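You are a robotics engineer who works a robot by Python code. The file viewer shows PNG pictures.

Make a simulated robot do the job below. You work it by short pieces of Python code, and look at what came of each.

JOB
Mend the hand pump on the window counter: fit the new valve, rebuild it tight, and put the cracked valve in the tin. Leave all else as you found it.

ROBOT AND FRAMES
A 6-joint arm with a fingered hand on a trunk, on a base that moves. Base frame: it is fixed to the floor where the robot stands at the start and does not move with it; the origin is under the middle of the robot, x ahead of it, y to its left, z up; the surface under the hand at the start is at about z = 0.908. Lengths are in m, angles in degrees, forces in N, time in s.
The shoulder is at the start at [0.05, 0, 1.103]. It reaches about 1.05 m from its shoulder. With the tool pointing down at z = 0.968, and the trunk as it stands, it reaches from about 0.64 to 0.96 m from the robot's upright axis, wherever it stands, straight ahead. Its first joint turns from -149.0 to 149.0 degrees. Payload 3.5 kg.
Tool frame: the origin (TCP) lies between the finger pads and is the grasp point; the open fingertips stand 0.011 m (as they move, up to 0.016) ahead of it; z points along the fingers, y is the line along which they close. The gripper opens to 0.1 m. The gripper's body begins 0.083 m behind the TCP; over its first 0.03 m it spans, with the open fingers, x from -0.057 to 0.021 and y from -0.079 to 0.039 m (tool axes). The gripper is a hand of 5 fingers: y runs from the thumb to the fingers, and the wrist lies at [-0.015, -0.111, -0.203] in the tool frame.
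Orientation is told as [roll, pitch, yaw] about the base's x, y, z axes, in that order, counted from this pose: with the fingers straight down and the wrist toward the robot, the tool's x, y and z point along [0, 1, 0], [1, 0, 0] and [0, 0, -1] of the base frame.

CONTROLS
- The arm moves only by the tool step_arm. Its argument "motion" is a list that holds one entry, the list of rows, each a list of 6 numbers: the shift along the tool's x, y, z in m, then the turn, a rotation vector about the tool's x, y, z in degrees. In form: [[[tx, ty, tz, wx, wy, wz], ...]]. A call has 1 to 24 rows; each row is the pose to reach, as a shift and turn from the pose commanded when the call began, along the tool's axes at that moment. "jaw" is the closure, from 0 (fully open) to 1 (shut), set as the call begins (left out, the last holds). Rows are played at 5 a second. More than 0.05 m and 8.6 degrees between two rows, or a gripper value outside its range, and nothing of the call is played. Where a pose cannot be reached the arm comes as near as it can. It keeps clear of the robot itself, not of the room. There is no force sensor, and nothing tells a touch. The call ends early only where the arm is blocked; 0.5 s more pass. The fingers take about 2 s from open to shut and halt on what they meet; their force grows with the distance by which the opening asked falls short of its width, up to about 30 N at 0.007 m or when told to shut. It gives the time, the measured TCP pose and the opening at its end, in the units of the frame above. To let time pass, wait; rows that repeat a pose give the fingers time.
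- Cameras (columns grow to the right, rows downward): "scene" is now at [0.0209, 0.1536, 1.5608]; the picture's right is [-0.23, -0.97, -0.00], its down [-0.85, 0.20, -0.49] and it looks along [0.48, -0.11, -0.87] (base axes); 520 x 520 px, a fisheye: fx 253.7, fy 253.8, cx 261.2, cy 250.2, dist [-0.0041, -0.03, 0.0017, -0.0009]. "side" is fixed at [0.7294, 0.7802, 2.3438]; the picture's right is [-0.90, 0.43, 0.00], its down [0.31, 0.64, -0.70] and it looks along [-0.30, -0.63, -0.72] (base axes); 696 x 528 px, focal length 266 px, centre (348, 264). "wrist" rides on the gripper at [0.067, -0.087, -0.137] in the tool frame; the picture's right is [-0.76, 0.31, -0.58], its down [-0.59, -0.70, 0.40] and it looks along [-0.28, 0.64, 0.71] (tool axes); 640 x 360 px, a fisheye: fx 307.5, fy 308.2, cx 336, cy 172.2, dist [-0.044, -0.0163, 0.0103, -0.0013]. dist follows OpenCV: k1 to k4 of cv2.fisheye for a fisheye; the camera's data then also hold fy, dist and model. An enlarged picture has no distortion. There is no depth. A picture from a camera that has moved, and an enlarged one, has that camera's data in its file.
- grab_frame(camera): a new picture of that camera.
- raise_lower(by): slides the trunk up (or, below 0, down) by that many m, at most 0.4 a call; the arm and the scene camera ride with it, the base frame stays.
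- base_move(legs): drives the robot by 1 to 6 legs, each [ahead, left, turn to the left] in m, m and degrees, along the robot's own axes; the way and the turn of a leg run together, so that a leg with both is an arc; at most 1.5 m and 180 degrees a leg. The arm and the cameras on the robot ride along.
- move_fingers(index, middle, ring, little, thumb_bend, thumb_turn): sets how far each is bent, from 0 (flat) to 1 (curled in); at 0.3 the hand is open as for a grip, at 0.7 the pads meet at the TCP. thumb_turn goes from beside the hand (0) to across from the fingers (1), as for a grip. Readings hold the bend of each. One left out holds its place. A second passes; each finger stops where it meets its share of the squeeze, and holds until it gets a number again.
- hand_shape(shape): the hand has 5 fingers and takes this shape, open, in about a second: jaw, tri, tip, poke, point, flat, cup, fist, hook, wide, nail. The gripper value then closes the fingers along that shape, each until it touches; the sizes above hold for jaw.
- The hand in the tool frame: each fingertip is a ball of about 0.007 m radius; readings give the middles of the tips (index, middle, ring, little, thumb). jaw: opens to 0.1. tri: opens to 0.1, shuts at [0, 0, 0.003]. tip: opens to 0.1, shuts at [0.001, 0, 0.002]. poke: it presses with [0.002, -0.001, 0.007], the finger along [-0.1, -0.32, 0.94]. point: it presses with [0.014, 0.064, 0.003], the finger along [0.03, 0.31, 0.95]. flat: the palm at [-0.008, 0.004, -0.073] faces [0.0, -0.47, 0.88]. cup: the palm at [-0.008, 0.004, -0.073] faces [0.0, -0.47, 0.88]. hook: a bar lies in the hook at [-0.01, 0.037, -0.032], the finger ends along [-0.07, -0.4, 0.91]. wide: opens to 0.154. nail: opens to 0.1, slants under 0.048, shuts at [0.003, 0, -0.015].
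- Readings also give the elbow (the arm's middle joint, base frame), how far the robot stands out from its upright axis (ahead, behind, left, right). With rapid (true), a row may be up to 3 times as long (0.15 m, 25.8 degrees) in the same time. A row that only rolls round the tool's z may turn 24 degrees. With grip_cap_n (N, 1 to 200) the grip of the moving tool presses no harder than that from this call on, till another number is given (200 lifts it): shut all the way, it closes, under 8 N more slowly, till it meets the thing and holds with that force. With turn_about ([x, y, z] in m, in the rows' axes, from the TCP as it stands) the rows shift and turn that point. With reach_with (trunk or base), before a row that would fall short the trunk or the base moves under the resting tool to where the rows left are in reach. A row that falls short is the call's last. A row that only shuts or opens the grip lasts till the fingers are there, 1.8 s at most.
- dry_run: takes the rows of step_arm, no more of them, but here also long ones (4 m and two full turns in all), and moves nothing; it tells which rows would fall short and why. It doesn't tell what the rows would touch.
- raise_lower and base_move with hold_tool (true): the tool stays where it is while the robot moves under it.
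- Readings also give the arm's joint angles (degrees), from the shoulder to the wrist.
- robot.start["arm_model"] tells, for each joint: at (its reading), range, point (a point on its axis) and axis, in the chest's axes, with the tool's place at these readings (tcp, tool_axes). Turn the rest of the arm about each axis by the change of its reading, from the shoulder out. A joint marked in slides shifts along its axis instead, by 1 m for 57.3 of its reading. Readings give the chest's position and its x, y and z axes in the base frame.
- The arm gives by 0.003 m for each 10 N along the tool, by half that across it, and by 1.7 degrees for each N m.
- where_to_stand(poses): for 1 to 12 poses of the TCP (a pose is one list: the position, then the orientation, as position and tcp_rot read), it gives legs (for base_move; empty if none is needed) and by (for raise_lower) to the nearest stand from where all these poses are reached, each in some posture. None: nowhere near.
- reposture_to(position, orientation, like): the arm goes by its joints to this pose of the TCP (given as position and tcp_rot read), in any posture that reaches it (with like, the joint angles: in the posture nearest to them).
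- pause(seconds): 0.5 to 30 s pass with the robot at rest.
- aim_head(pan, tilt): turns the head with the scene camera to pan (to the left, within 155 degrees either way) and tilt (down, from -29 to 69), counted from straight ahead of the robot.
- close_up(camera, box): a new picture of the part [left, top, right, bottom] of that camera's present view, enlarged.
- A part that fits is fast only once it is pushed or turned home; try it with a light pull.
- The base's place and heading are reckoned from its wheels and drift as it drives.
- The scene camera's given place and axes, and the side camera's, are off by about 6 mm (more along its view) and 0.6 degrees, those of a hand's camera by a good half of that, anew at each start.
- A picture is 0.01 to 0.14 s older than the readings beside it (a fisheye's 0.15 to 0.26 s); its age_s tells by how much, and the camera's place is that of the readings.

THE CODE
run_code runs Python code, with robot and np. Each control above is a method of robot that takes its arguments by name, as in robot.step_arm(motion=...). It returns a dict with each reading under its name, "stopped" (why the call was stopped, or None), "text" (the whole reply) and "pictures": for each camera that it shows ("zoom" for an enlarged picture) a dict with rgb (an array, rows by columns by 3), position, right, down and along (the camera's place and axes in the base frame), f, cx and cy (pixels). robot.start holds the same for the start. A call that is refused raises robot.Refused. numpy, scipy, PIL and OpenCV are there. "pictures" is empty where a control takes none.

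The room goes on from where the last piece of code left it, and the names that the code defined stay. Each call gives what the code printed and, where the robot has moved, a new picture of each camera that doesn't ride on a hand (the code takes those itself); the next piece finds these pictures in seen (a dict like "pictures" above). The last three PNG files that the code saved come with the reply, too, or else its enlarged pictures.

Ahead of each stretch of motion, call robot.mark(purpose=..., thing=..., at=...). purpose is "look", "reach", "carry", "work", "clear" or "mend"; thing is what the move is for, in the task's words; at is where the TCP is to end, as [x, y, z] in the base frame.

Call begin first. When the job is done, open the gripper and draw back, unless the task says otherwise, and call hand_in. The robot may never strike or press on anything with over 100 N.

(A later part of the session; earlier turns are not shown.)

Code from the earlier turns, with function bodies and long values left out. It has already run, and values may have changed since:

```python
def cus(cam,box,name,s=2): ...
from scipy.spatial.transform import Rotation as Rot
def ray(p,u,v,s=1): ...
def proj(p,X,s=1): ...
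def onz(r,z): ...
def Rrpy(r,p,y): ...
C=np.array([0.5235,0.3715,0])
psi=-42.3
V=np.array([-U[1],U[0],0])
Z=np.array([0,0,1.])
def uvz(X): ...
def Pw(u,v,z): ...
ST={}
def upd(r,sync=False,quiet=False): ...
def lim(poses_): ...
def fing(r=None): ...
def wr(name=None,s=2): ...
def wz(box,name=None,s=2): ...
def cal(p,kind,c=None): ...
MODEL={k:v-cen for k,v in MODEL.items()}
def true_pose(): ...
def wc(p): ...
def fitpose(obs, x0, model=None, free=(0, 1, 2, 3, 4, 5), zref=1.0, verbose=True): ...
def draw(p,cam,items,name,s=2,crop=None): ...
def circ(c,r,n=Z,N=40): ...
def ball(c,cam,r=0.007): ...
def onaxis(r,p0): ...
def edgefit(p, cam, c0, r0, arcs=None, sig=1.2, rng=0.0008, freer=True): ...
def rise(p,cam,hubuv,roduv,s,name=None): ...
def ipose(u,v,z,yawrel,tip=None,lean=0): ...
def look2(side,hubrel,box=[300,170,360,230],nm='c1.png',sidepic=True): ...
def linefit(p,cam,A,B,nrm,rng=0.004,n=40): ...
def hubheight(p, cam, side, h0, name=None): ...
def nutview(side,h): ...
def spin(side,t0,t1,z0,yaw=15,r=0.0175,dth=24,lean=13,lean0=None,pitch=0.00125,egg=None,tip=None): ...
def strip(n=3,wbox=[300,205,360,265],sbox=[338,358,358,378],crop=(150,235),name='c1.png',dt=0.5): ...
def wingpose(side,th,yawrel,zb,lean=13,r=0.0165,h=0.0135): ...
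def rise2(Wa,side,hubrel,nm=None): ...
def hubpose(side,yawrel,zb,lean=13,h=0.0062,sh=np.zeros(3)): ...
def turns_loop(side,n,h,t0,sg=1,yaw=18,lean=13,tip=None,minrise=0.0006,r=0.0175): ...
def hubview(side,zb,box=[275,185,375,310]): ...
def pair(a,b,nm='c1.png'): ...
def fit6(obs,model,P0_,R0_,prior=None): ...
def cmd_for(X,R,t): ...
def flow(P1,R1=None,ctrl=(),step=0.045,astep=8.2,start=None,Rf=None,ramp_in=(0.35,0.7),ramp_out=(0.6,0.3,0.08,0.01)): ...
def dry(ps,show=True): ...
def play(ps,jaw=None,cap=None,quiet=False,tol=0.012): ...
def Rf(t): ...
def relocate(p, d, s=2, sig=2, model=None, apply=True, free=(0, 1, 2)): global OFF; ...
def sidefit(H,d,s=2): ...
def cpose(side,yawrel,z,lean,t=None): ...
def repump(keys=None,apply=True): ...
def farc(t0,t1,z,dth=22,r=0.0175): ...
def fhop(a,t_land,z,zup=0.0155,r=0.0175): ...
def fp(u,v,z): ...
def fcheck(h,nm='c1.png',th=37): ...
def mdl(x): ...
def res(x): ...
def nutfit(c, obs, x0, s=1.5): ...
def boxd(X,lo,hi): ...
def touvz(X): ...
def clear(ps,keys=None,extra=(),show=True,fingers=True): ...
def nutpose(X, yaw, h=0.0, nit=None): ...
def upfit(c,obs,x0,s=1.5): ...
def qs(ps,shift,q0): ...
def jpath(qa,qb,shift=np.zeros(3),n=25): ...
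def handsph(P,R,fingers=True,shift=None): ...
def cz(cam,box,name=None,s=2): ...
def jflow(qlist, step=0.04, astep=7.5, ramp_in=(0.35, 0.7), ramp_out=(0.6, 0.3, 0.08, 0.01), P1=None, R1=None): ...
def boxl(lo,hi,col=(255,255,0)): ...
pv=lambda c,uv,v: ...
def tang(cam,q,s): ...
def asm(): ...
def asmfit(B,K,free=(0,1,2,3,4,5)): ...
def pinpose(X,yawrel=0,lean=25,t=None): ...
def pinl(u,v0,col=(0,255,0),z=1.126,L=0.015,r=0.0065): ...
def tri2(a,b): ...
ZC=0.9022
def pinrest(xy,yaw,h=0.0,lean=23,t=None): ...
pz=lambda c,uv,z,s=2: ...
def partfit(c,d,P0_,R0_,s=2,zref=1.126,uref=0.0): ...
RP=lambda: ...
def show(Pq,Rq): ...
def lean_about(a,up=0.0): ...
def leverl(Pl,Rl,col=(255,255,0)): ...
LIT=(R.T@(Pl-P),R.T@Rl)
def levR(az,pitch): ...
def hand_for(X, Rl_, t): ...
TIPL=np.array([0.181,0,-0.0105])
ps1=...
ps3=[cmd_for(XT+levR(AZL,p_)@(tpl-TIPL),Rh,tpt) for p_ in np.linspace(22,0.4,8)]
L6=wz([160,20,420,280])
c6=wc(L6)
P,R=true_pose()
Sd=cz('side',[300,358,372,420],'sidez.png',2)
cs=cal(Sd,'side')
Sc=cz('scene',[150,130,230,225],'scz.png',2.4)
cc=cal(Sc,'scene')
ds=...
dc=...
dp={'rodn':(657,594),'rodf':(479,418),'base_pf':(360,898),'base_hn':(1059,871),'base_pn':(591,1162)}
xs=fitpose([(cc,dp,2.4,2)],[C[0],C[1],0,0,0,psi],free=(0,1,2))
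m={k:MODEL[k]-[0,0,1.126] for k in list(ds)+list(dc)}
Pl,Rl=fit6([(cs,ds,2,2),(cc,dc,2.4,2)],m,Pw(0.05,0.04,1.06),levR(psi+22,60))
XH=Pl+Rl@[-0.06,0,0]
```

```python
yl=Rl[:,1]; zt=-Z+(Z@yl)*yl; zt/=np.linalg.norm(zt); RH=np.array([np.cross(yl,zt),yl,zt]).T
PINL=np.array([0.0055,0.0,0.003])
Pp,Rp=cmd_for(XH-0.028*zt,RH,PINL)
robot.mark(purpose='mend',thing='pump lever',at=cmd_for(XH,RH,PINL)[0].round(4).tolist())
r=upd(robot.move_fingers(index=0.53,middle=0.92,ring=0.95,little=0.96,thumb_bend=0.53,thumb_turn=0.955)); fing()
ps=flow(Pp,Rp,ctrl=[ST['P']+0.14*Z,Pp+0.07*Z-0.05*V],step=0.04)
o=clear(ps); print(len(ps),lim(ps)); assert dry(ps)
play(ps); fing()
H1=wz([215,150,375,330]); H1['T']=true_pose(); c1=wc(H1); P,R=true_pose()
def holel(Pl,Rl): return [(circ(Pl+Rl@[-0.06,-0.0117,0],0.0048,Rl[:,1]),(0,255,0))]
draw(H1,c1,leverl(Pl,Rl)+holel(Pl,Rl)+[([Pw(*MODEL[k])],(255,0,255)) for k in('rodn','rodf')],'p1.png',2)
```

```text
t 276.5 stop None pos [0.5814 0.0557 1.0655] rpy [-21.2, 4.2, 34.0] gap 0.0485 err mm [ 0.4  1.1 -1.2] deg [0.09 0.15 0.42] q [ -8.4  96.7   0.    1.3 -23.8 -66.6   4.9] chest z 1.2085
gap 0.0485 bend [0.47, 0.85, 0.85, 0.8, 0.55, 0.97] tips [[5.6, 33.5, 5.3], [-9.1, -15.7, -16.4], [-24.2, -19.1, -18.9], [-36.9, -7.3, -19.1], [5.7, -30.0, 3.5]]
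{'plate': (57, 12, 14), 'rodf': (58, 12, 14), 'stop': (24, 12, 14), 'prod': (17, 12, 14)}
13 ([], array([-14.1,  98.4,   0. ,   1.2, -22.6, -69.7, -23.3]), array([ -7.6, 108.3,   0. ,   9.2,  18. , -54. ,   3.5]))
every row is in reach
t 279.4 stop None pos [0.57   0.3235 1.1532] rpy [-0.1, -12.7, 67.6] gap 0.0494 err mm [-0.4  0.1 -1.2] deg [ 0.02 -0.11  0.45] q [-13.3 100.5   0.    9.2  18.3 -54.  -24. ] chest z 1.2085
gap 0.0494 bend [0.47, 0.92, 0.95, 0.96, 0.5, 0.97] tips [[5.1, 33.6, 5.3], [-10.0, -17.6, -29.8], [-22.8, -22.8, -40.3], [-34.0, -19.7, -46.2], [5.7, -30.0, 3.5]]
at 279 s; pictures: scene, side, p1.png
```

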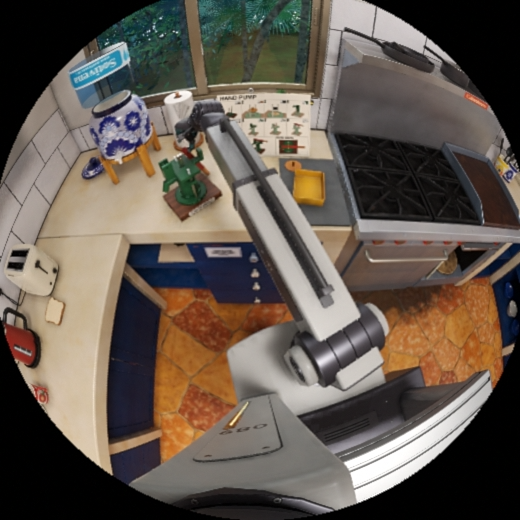

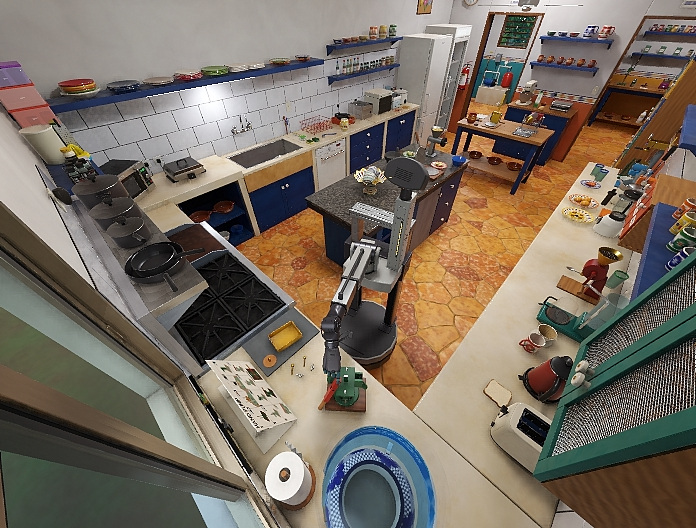

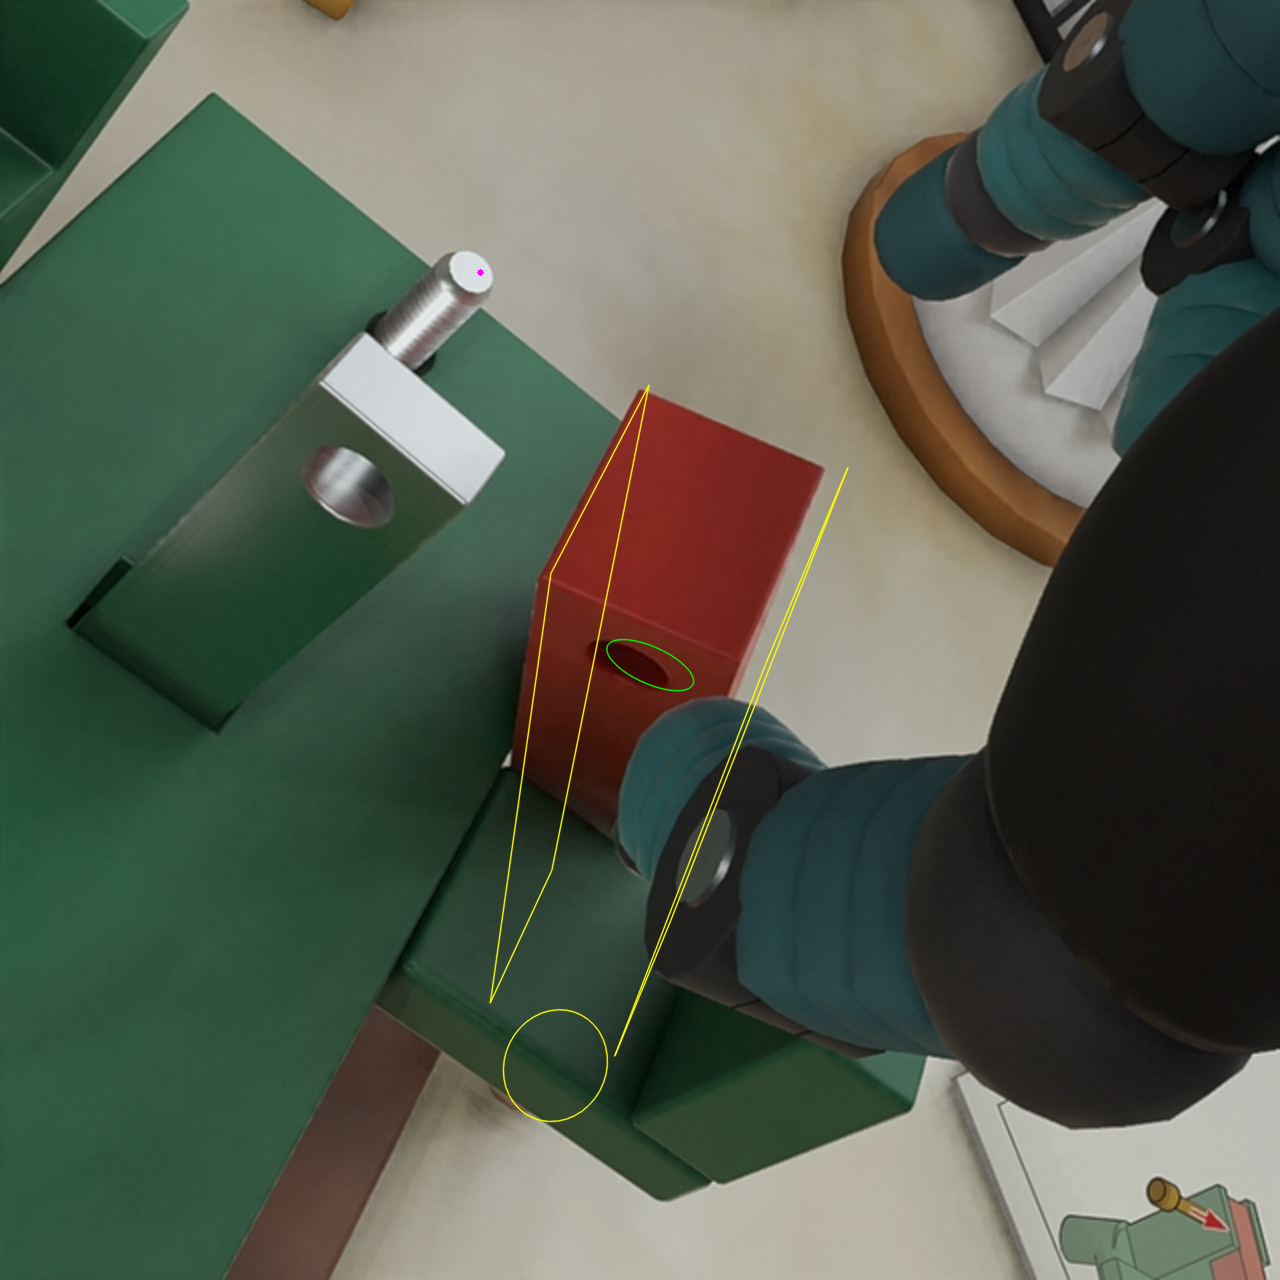

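```python
for k in MODEL:
    if k.startswith('levb'): MODEL[k][2]=1.1155
for k in ('lh_piv','lh_pivf','lh_rod','lh_rodf'): MODEL[k][2]=1.1263
MODEL['lev_pf'][2]=MODEL['lev_pn'][2]=MODEL['lev_hf'][2]=MODEL['lev_hn'][2]=1.137
sft=onz(ray(c1,470,272,2),1.0984)-Pw(0,0.0516,1.0984); print('rod seen off',(sft*1000).round(1))
dw={'levb_pf':(639,390),'lev_pf':(826,467),'levb_pn':(538,579),'lev_pn':(741,661),'lh_piv':(628,664)}
m={k:MODEL[k]-[0,0,1.1263] for k in MODEL if k[:2] in('le','lh')}
Pl2,Rl2=fit6([(cs,ds,2,4),(cc,dc,2.4,4),(c1,dw,2,1.5)],m,Pl,Rl); show(Pl2,Rl2)
XH=Pl2+Rl2@[-0.06,0,0]; print('hole',(uvz(XH)*1000).round(1), {k:(proj(c1,Pl2+Rl2@m[k],2)[0]-dw[k]).round(0).tolist() for k in dw})
PINL=np.array([0.0053,0.001,0.0033])
Pp,Rp=cmd_for(XH,RH,PINL)
play(flow(Pp,Rp,step=0.009)); fing()
H2=wz([245,170,385,310]); H2['T']=true_pose(); c2=wc(H2); P,R=true_pose()
def leverl(Pl,Rl,col=(255,255,0)):
    o=[]
    for z in (-0.0108,0.0107): o.append((np.array([Pl+Rl@[u,v,z] for u,v in ((-0.0715,-0.0117),(0.0993,-0.0117),(0.0993,0.0117),(-0.0715,0.0117),(-0.0715,-0.0117))]),col))
    o.append((circ(Pl+Rl@[0.18,0,0],0.0105,Rl[:,0]),col)); return o
draw(H2,c2,leverl(Pl2,Rl2)+holel(Pl2,Rl2)+[(ball(P+R@t,c2),(255,0,255)) for t in H2['tips'][[0,4]]],'p1.png',2)
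```

```text
rod seen off [-1.5 -0.5  0. ]
rms 0.88
uvz [  56.9   29.7 1067.3] rot about u,v,z [ 8.36 65.82 12.16]
hole [  33.3   15.3 1120.5] {'levb_pf': [-0.0, -1.0], 'lev_pf': [0.0, -1.0], 'levb_pn': [1.0, -2.0], 'lev_pn': [-0.0, 2.0], 'lh_piv': [2.0, 2.0]}
t 281.0 stop None pos [0.5713 0.3292 1.1243] rpy [0.0, -12.8, 67.6] gap 0.0494 err mm [ 0.5  0.7 -1.5] deg [ 0.15 -0.06  0.48] q [-13.5  98.    0.    9.2  18.8 -51.5 -24.6] chest z 1.2085
gap 0.0494 bend [0.47, 0.92, 0.95, 0.96, 0.5, 0.97] tips [[5.1, 33.6, 5.3], [-10.0, -17.6, -29.8], [-22.8, -22.8, -40.3], [-33.5, -19.9, -48.2], [5.7, -30.0, 3.5]]
at 281 s; pictures: scene, side, p1.png
```

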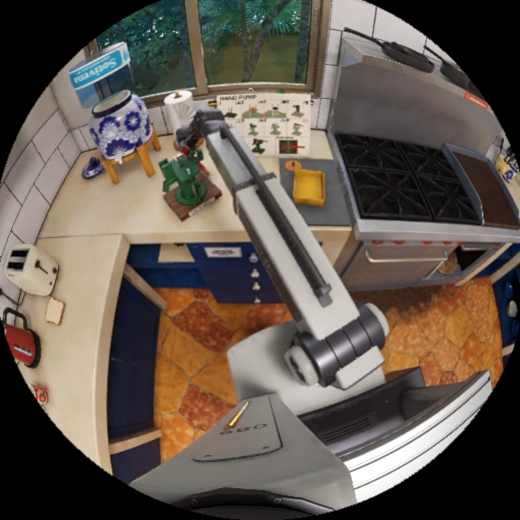

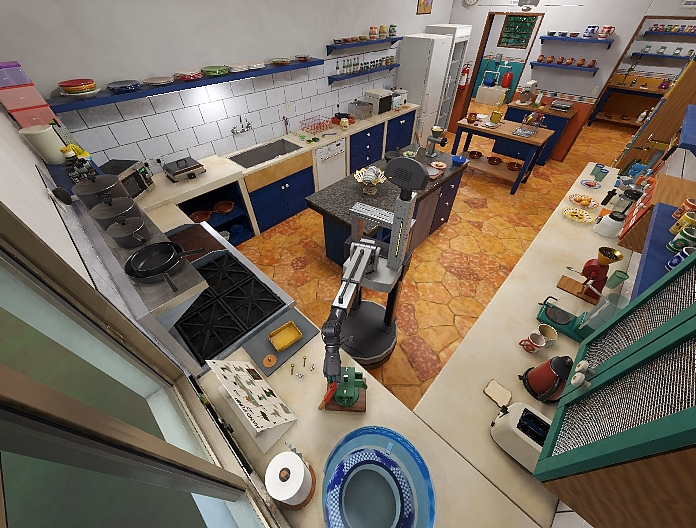

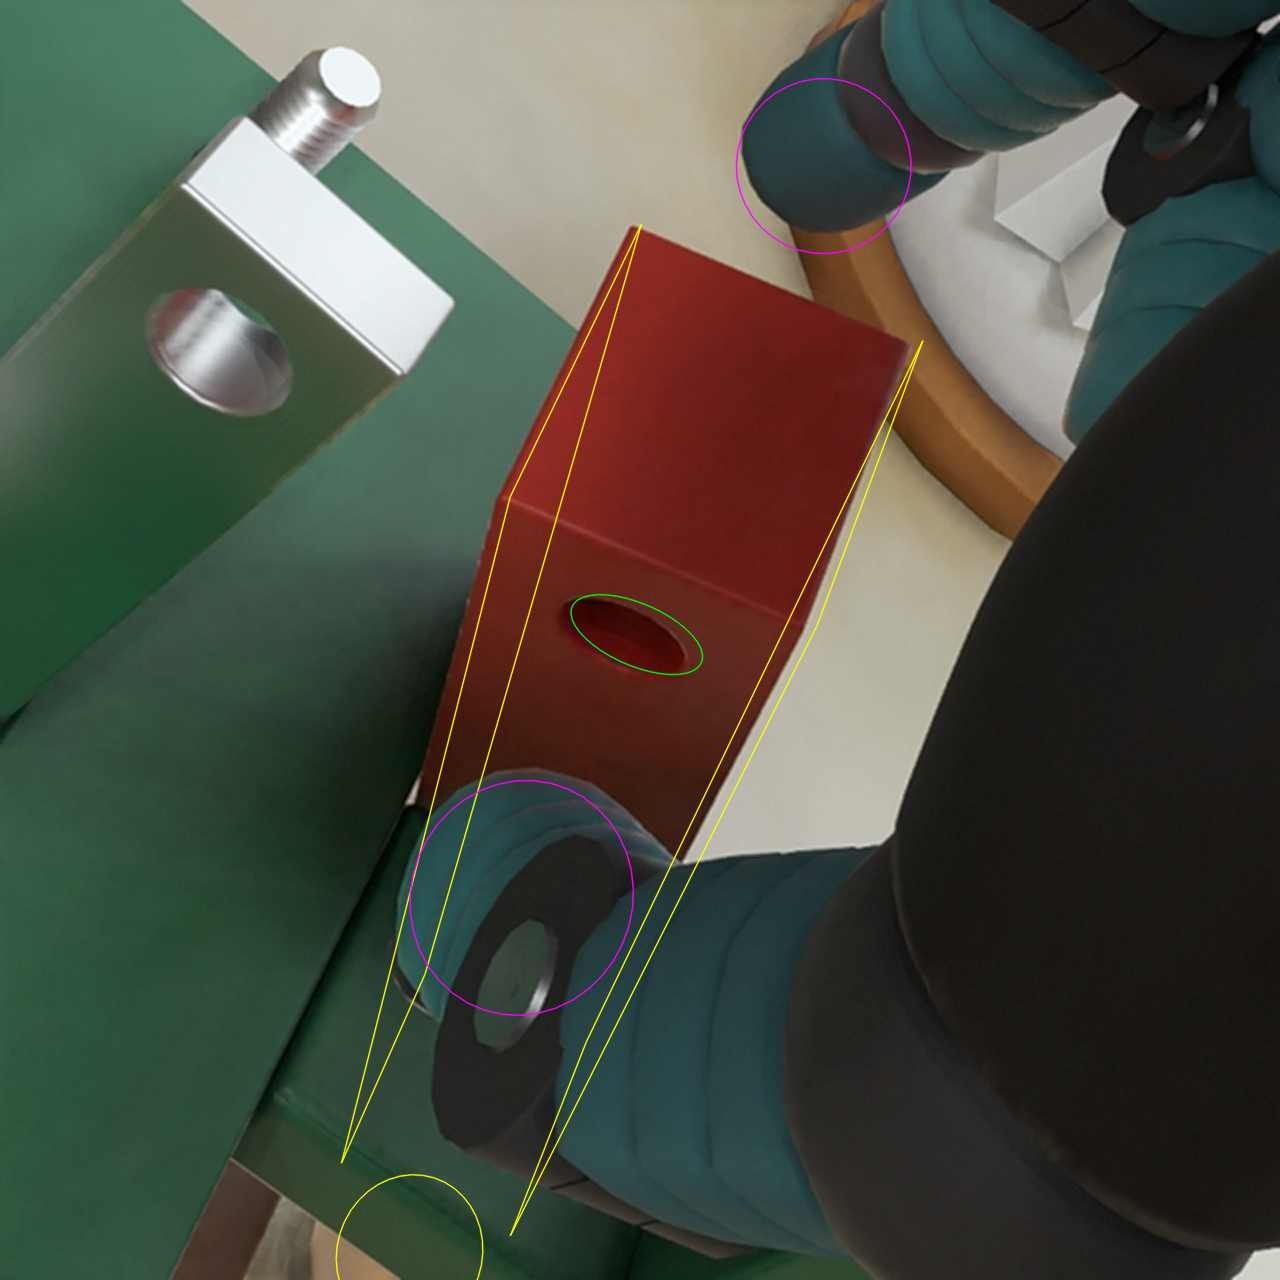

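```python
P0m=ST['Pm'].copy()
r=upd(robot.move_fingers(index=0.66,thumb_bend=0.67,thumb_turn=0.958)); fing()
print('hand shift in tool axes mm',(ST['R'].T@(ST['Pm']-P0m)*1000).round(1))
H2=wz([245,170,385,310]); H2['T']=true_pose(); c2=wc(H2); P,R=true_pose()
draw(H2,c2,holel(Pl2,Rl2)+[(ball(P+R@t,c2),(255,0,255)) for t in H2['tips'][[0,4]]],'p1.png',2)
Sd=cz('side',[300,358,372,420],'sidez.png',1.5)
```

```text
t 282.9 stop None pos [0.5718 0.3295 1.1242] rpy [-0.1, -12.8, 67.6] gap 0.0183 err mm [ 1.   1.  -1.6] deg [ 0.11 -0.15  0.45] q [-13.4  98.    0.    9.2  18.8 -51.5 -24.7] chest z 1.2084
gap 0.0183 bend [0.57, 0.92, 0.95, 0.96, 0.66, 1.0] tips [[5.6, 20.0, 4.0], [-10.0, -17.6, -29.8], [-22.8, -22.8, -40.3], [-33.5, -19.9, -48.2], [4.3, -13.1, 3.5]]
hand shift in tool axes mm [-0.3  0.4  0.2]
at 283 s; pictures: scene, side, p1.png, sidez.png
```

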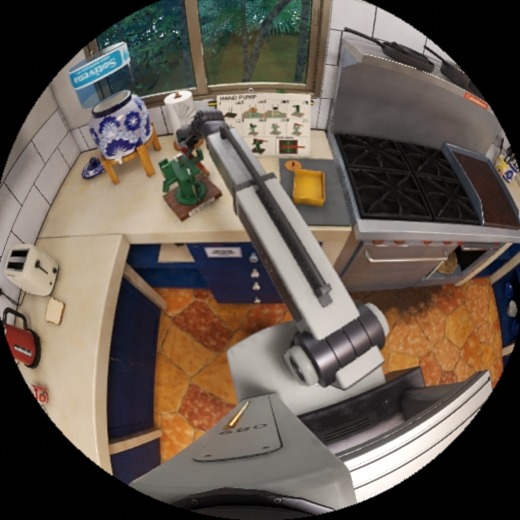

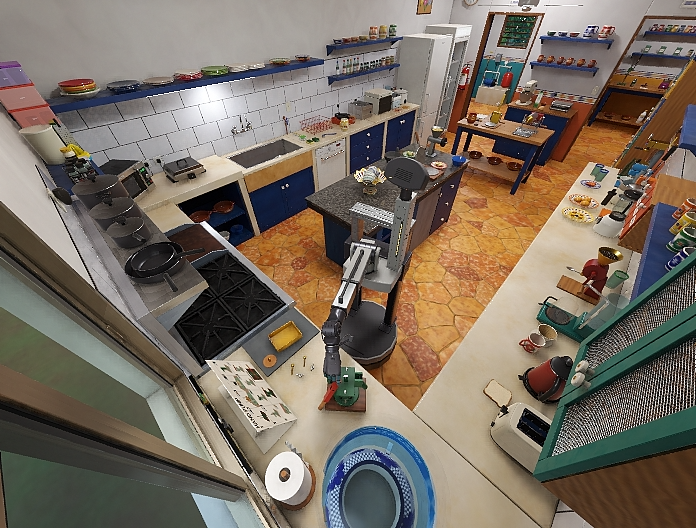

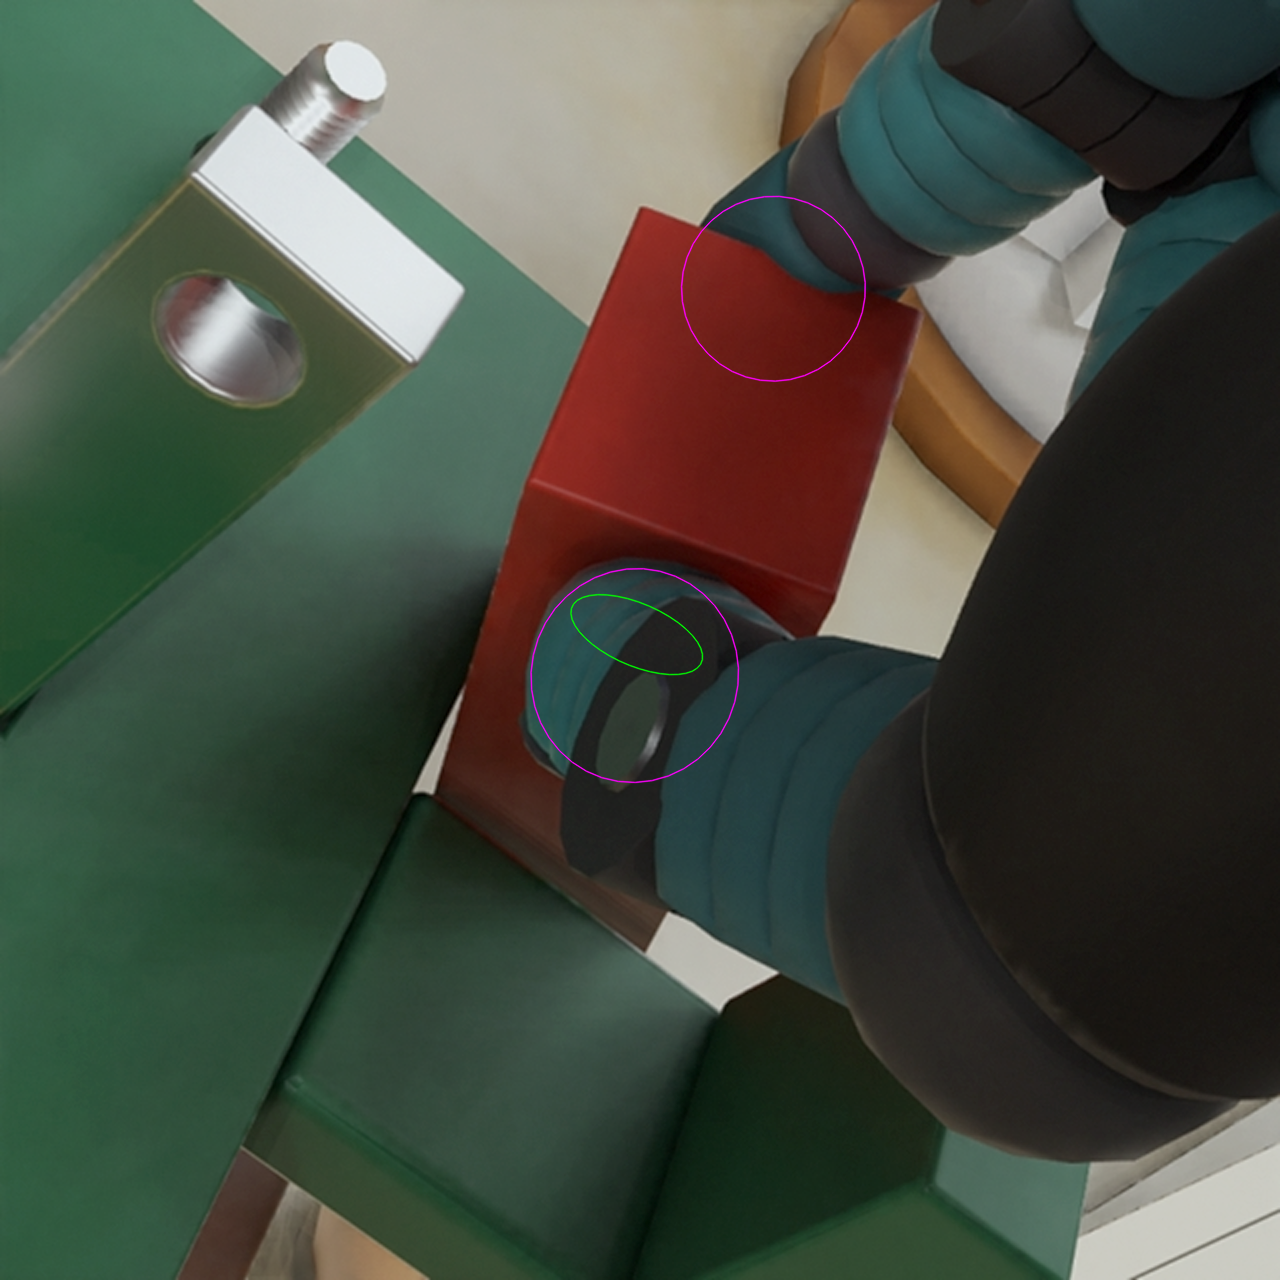

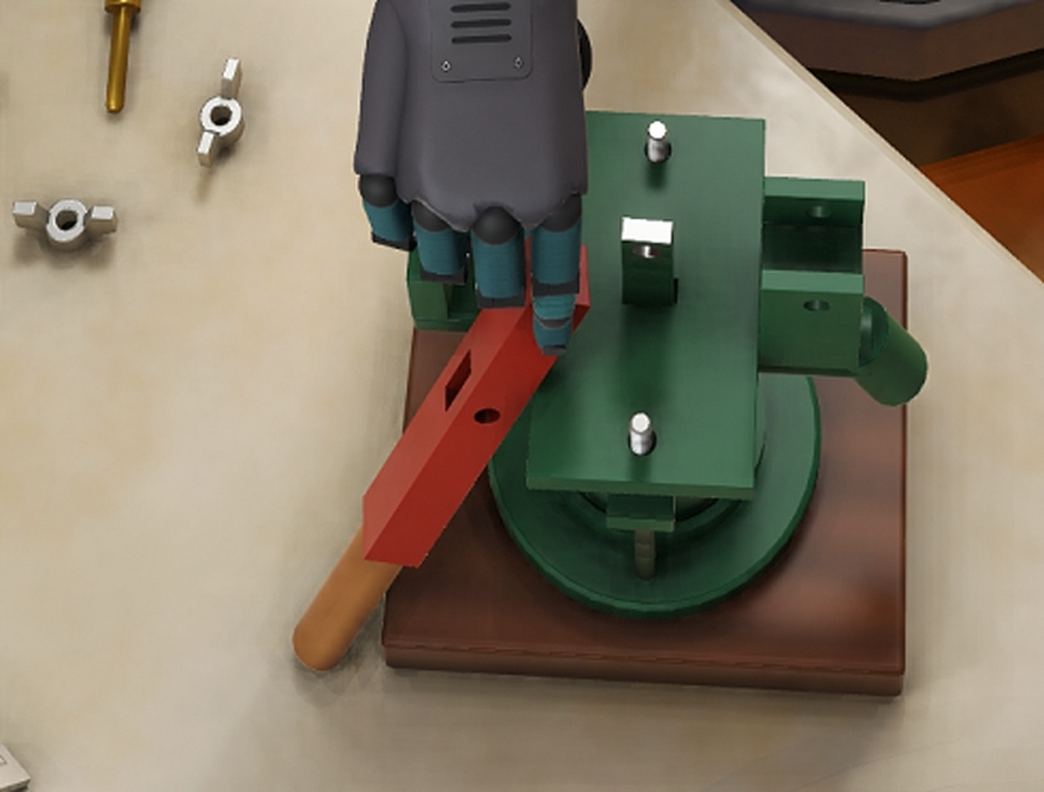

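```python
tips=np.array(ST['r']['fingertips']); tp=(tips[0]+tips[4])/2; P,R=true_pose()
Xp=P+R@tp; Xt=Pl2+Rl2@np.array([0.181,0,0]); dl_=Xp-Xt; Ln=np.linalg.norm(dl_); print('length',Ln)
w=np.cross(dl_/Ln,Z); w=w/np.linalg.norm(w)*np.arccos(dl_[2]/Ln); R0_=ST['R'].copy()
def up(t,h): 
    Rr=Rot.from_rotvec(w*t).as_matrix(); return cmd_for(Xt+Rr@dl_+h*Z,Rr@R0_,tp)
ps=[up(t,h) for t,h in ((0.04,0),(0.14,0),(0.28,0),(0.43,0.0005),(0.58,0.001),(0.73,0.002),(0.86,0.005),(0.95,0.012),(1.0,0.022),(1.0,0.031),(1.0,0.036),(1.0,0.037))]
print(lim(ps),dry(ps)); clear(ps); print(ps[-1][1].round(2))
robot.mark(purpose='mend',thing='pump lever',at=ps[-1][0].round(4).tolist())
play(ps); fing()
H2=wz([245,170,385,310]); H2['T']=true_pose(); c2=wc(H2); P,R=true_pose()
draw(H2,c2,[(ball(P+R@t,c2),(255,0,255)) for t in H2['tips'][[0,4]]],'p1.png',2)
Sd=cz('side',[290,350,372,420],'sidez.png',1.5)
Sc=cz('scene',[150,110,240,225],'scz.png',2)
```

```text
length 0.24045031463910713
every row is in reach
([], array([-13.1,  98.4,   0. ,   9.4,  19.2, -75.6, -24.1]), array([ -3.1, 101.3,   0. ,  18.1,  36. , -52.5, -19.2])) True
{'plate': (31, 0, 14), 'rodn': (51, 0, 13), 'rodf': (39, 0, 14), 'barrel': (41, 0, 14), 'stop': (-2, 0, 14), 'prod': (18, 0, 14)}
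[[-0.82  0.43 -0.37]
 [ 0.39  0.9   0.19]
 [ 0.41  0.01 -0.91]]
t 286.2 stop None pos [0.6816 0.3331 1.1875] rpy [24.4, -0.3, 64.7] gap 0.0183 err mm [ 0.1  1.  -0.2] deg [-0.19  0.    0.43] q [ -3.2 101.3   0.   18.2  35.8 -75.8 -19.4] chest z 1.2107
gap 0.0183 bend [0.57, 0.92, 0.95, 0.96, 0.65, 1.0] tips [[6.0, 20.5, 4.4], [-10.0, -17.6, -29.8], [-22.8, -22.8, -40.3], [-33.5, -19.9, -48.2], [3.1, -12.8, 4.0]]
at 286 s; pictures: scene, side, p1.png, sidez.png, scz.png
```

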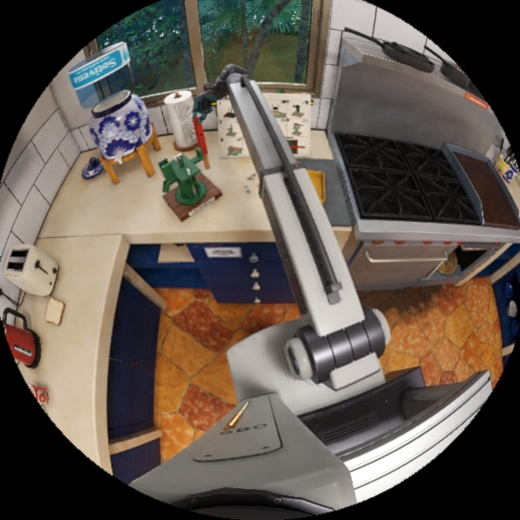

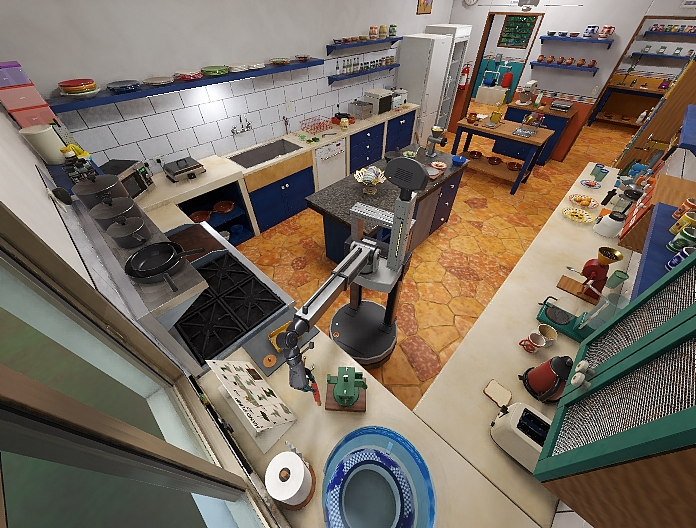

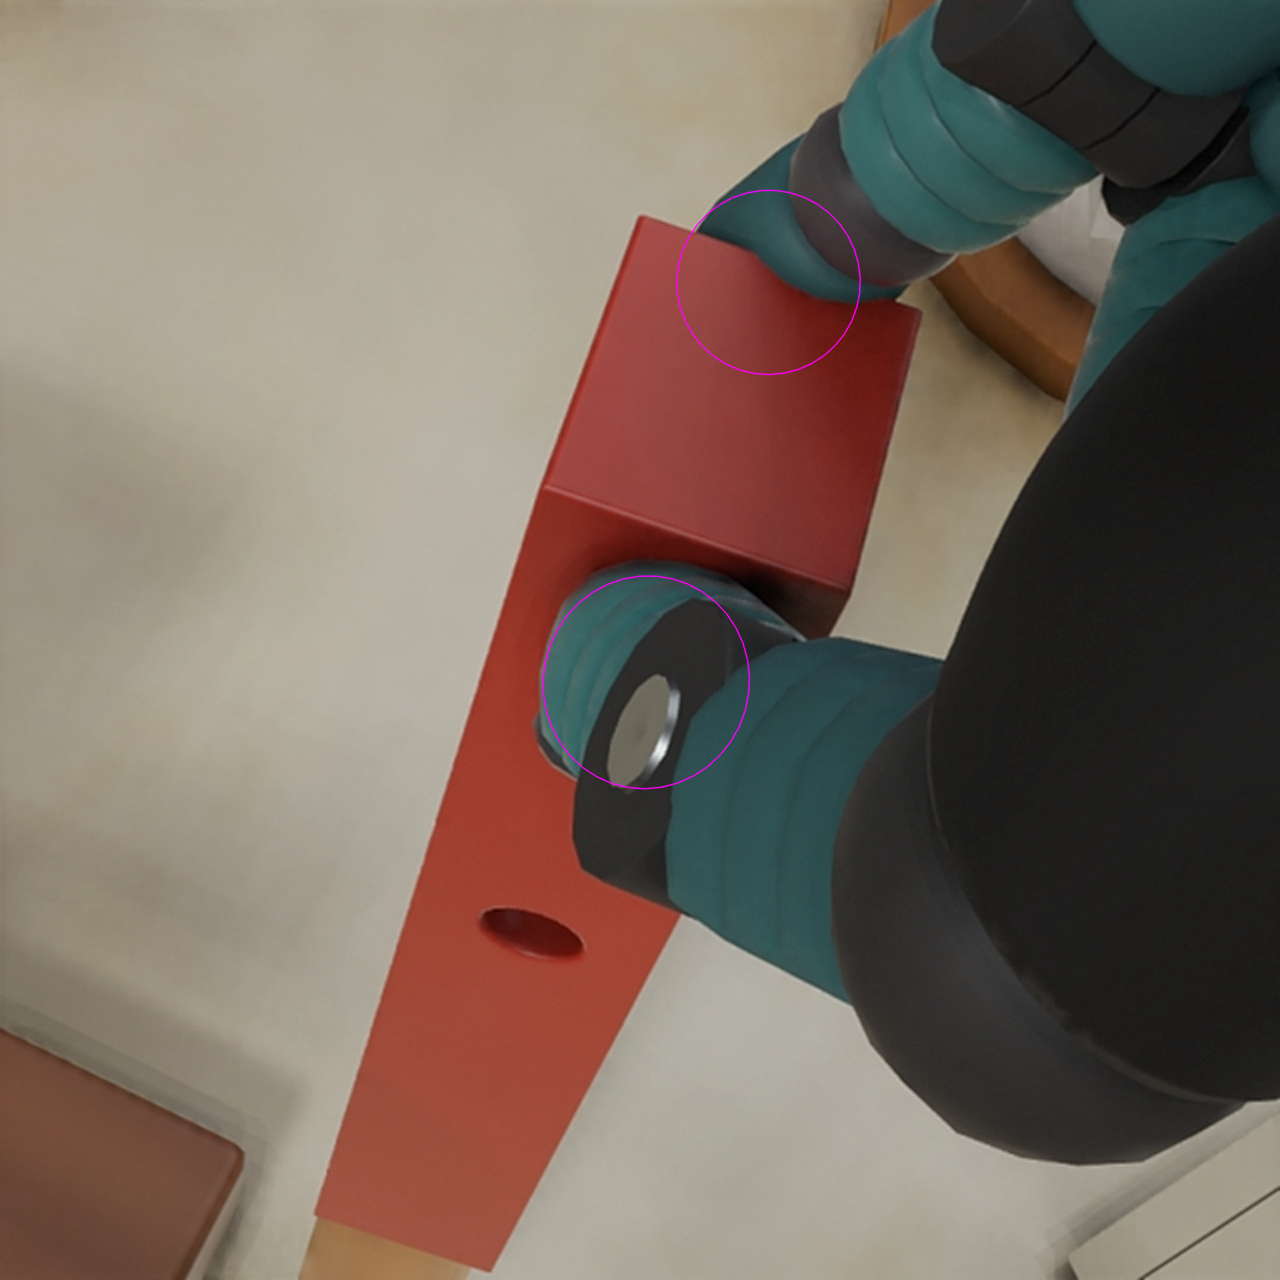

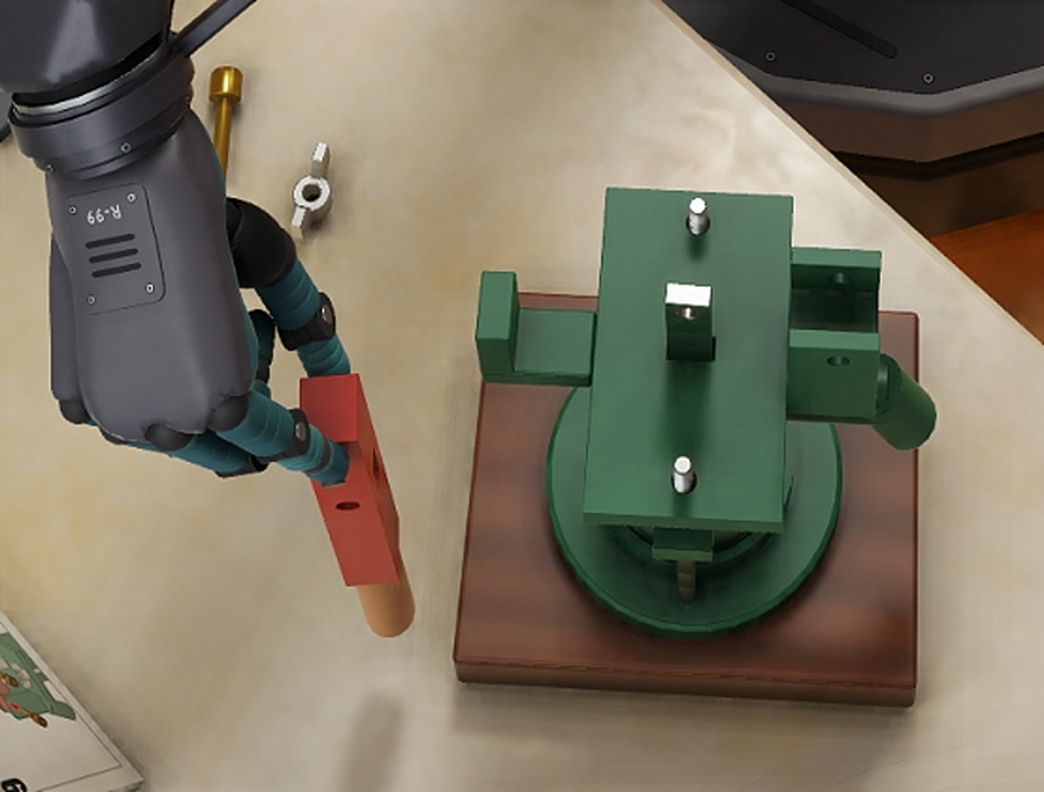

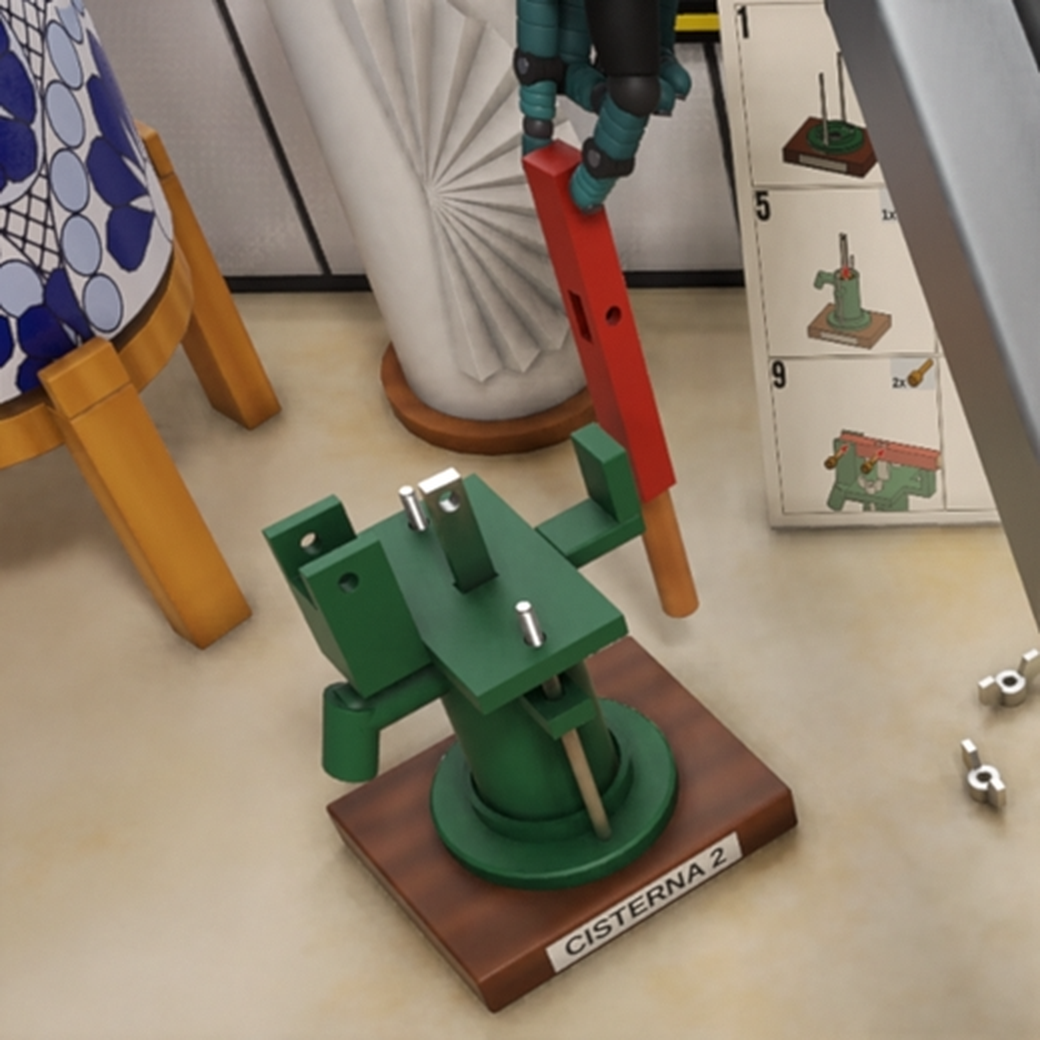

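```python
import inspect
a=cus('side',[240,300,440,460],'a.png',1) if False else None
```

```text
at 286 s; pictures: none, as the robot has not moved
```

```python
ps_=cz('side',[250,310,420,439],'a.png',1.5)
pc_=cz('scene',[110,70,350,310],'b.png',1.5)
pw_=wr('c.png',1.5)
print(tp)
```

```text
[0.0049 0.0034 0.0037]
at 286 s; pictures: a.png, b.png, c.png
```

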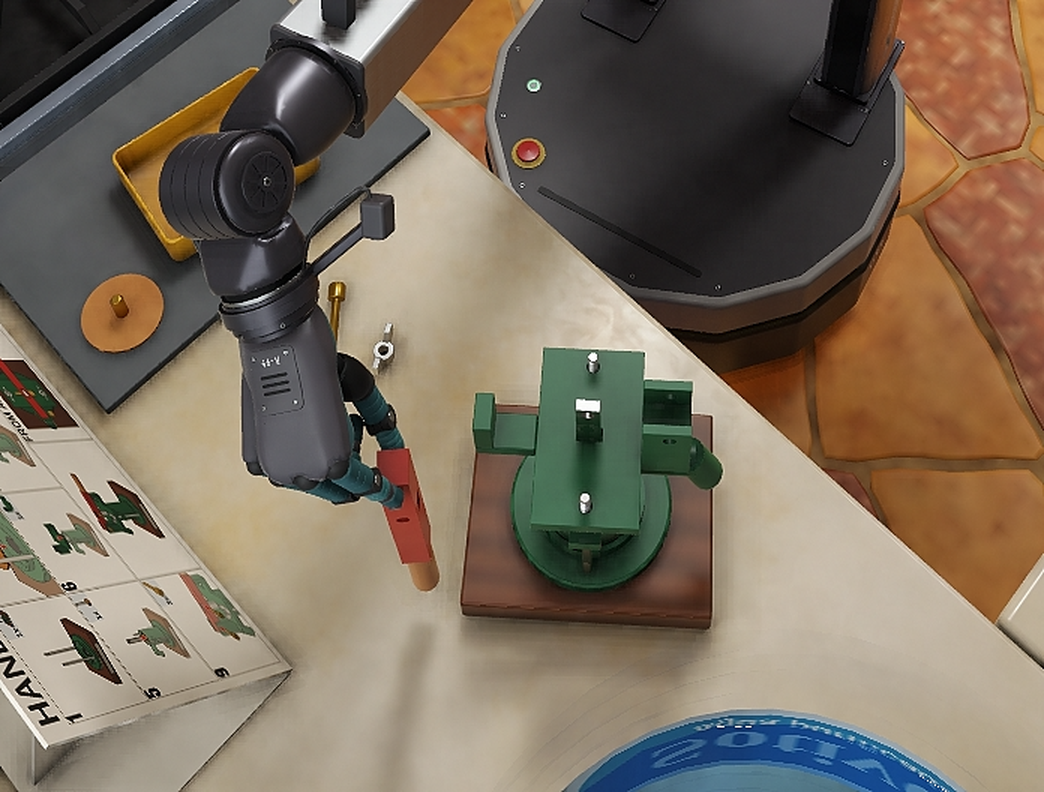

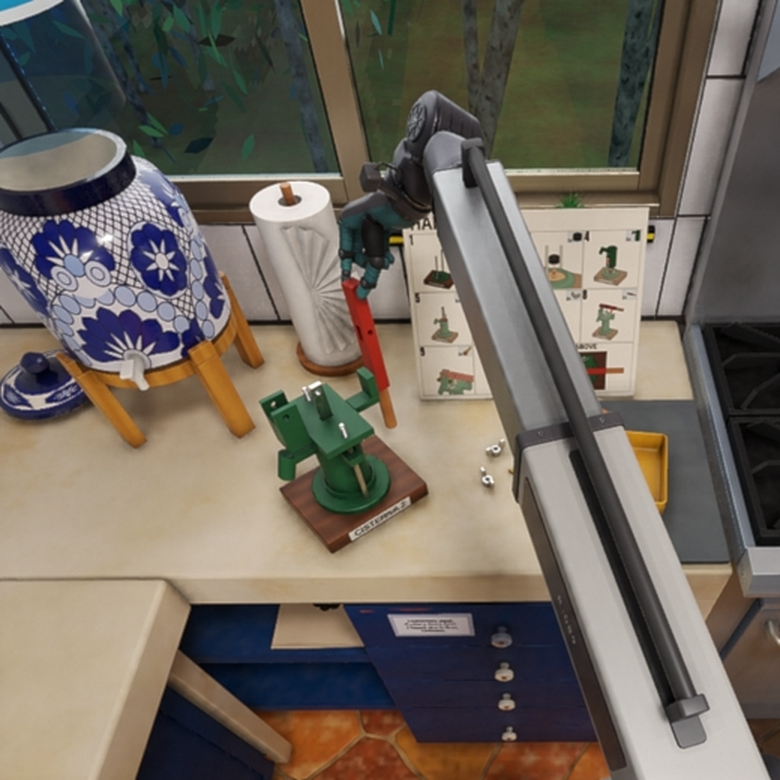

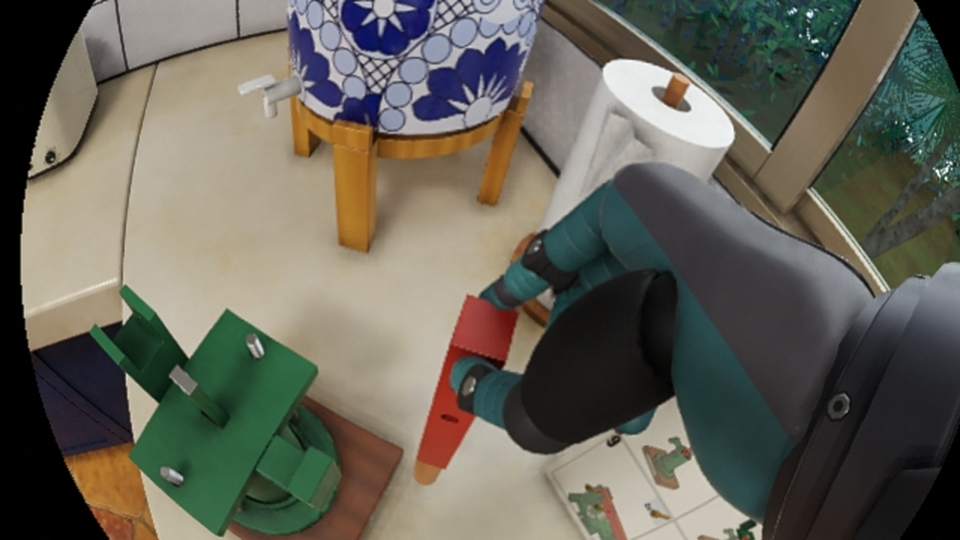

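```python
tp=np.array([0.0046,0.0038,0.0042])
d_=np.array([np.cos(np.radians(110)),np.sin(np.radians(110)),0])
TIPXY=np.array([0.597,-0.018,ZC])
def levdown(th,lean,h=0.0):
    t=np.radians(th); e=TIPXY+0.0105*d_
    X=e+0.2405*(np.sin(t)*d_+np.cos(t)*Z)+0.0105*(-np.cos(t)*d_+np.sin(t)*Z)+h*Z
    R=Rrpy(lean,0,20)
    return (X-R@tp-np.array([0,0.001,-0.001]),R)
P1,R1=levdown(0,24,0.008)
ps1=flow(P1,R1,ctrl=[(ST['P']+P1)/2+[0.02,0,0.02],P1+[0,0.02,0.04]],step=0.028,astep=5,ramp_in=(0.2,0.45,0.75),ramp_out=(0.8,0.6,0.4,0.2,0.07))
print(len(ps1),lim(ps1))
for P,R in ps1[::2]:
    X=P+R@tp; print(X.round(3),uvz(X).round(3),'tip z',round(X[2]-0.2405-ZC,3))
ps2=[levdown(th,max(24-th*0.75,-15),h=0.004*(1-th/90)) for th in (2,6,12,19,26,33,40,47,54,61,68,74,80,84,87,89,89.8)]
print(lim(ps1+ps2)); clear(ps2); clear(ps1)
dry(ps1)
```

```text
19 ([3], array([ -2.8, 101.3,   0. ,  -1.3,  22. , -75.5, -19.1]), array([ 16.9, 106.6,   0. ,  17.8,  35.8, -68. ,   4.7]))
[0.677 0.333 1.186] [0.132 0.066 1.186] tip z 0.043
[0.673 0.301 1.186] [0.143 0.036 1.186] tip z 0.044
[0.664 0.248 1.187] [ 0.161 -0.015  1.187] tip z 0.044
[0.653 0.195 1.187] [ 0.176 -0.066  1.187] tip z 0.045
[0.64  0.143 1.187] [ 0.19  -0.118  1.187] tip z 0.044
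[0.626 0.091 1.184] [ 0.203 -0.171  1.184] tip z 0.042
[0.611 0.04  1.178] [ 0.214 -0.223  1.178] tip z 0.036
[ 0.6   -0.003  1.166] [ 0.224 -0.266  1.166] tip z 0.023
[ 0.597 -0.017  1.155] [ 0.229 -0.279  1.155] tip z 0.012
[ 0.597 -0.019  1.152] [ 0.23  -0.281  1.152] tip z 0.009
([3], array([-25.4,  81.1,   0. ,  -1.3, -37.5, -75.5, -19.1]), array([ 16.9, 106.6,   0. ,  17.8,  35.8, -63.7,  47. ]))
{'plate': (9, 12, 5), 'rodn': (20, 16, 5), 'barrel': (34, 16, 5), 'board': (5, 16, 9), 'lug': (9, 14, 5), 'counter': (-4, 16, 14)}
{}
would fall short: row 16, 17, 18, 19 (row 16: joint 3 at its end (1 is at the shoulder); short by 0.011 m and 3.0 degrees; the last pose is in reach with the trunk moved by -0.1 m; with reach_with the robot looks for a place from which the rows are in reach)
at 286 s; pictures: scene, side
```

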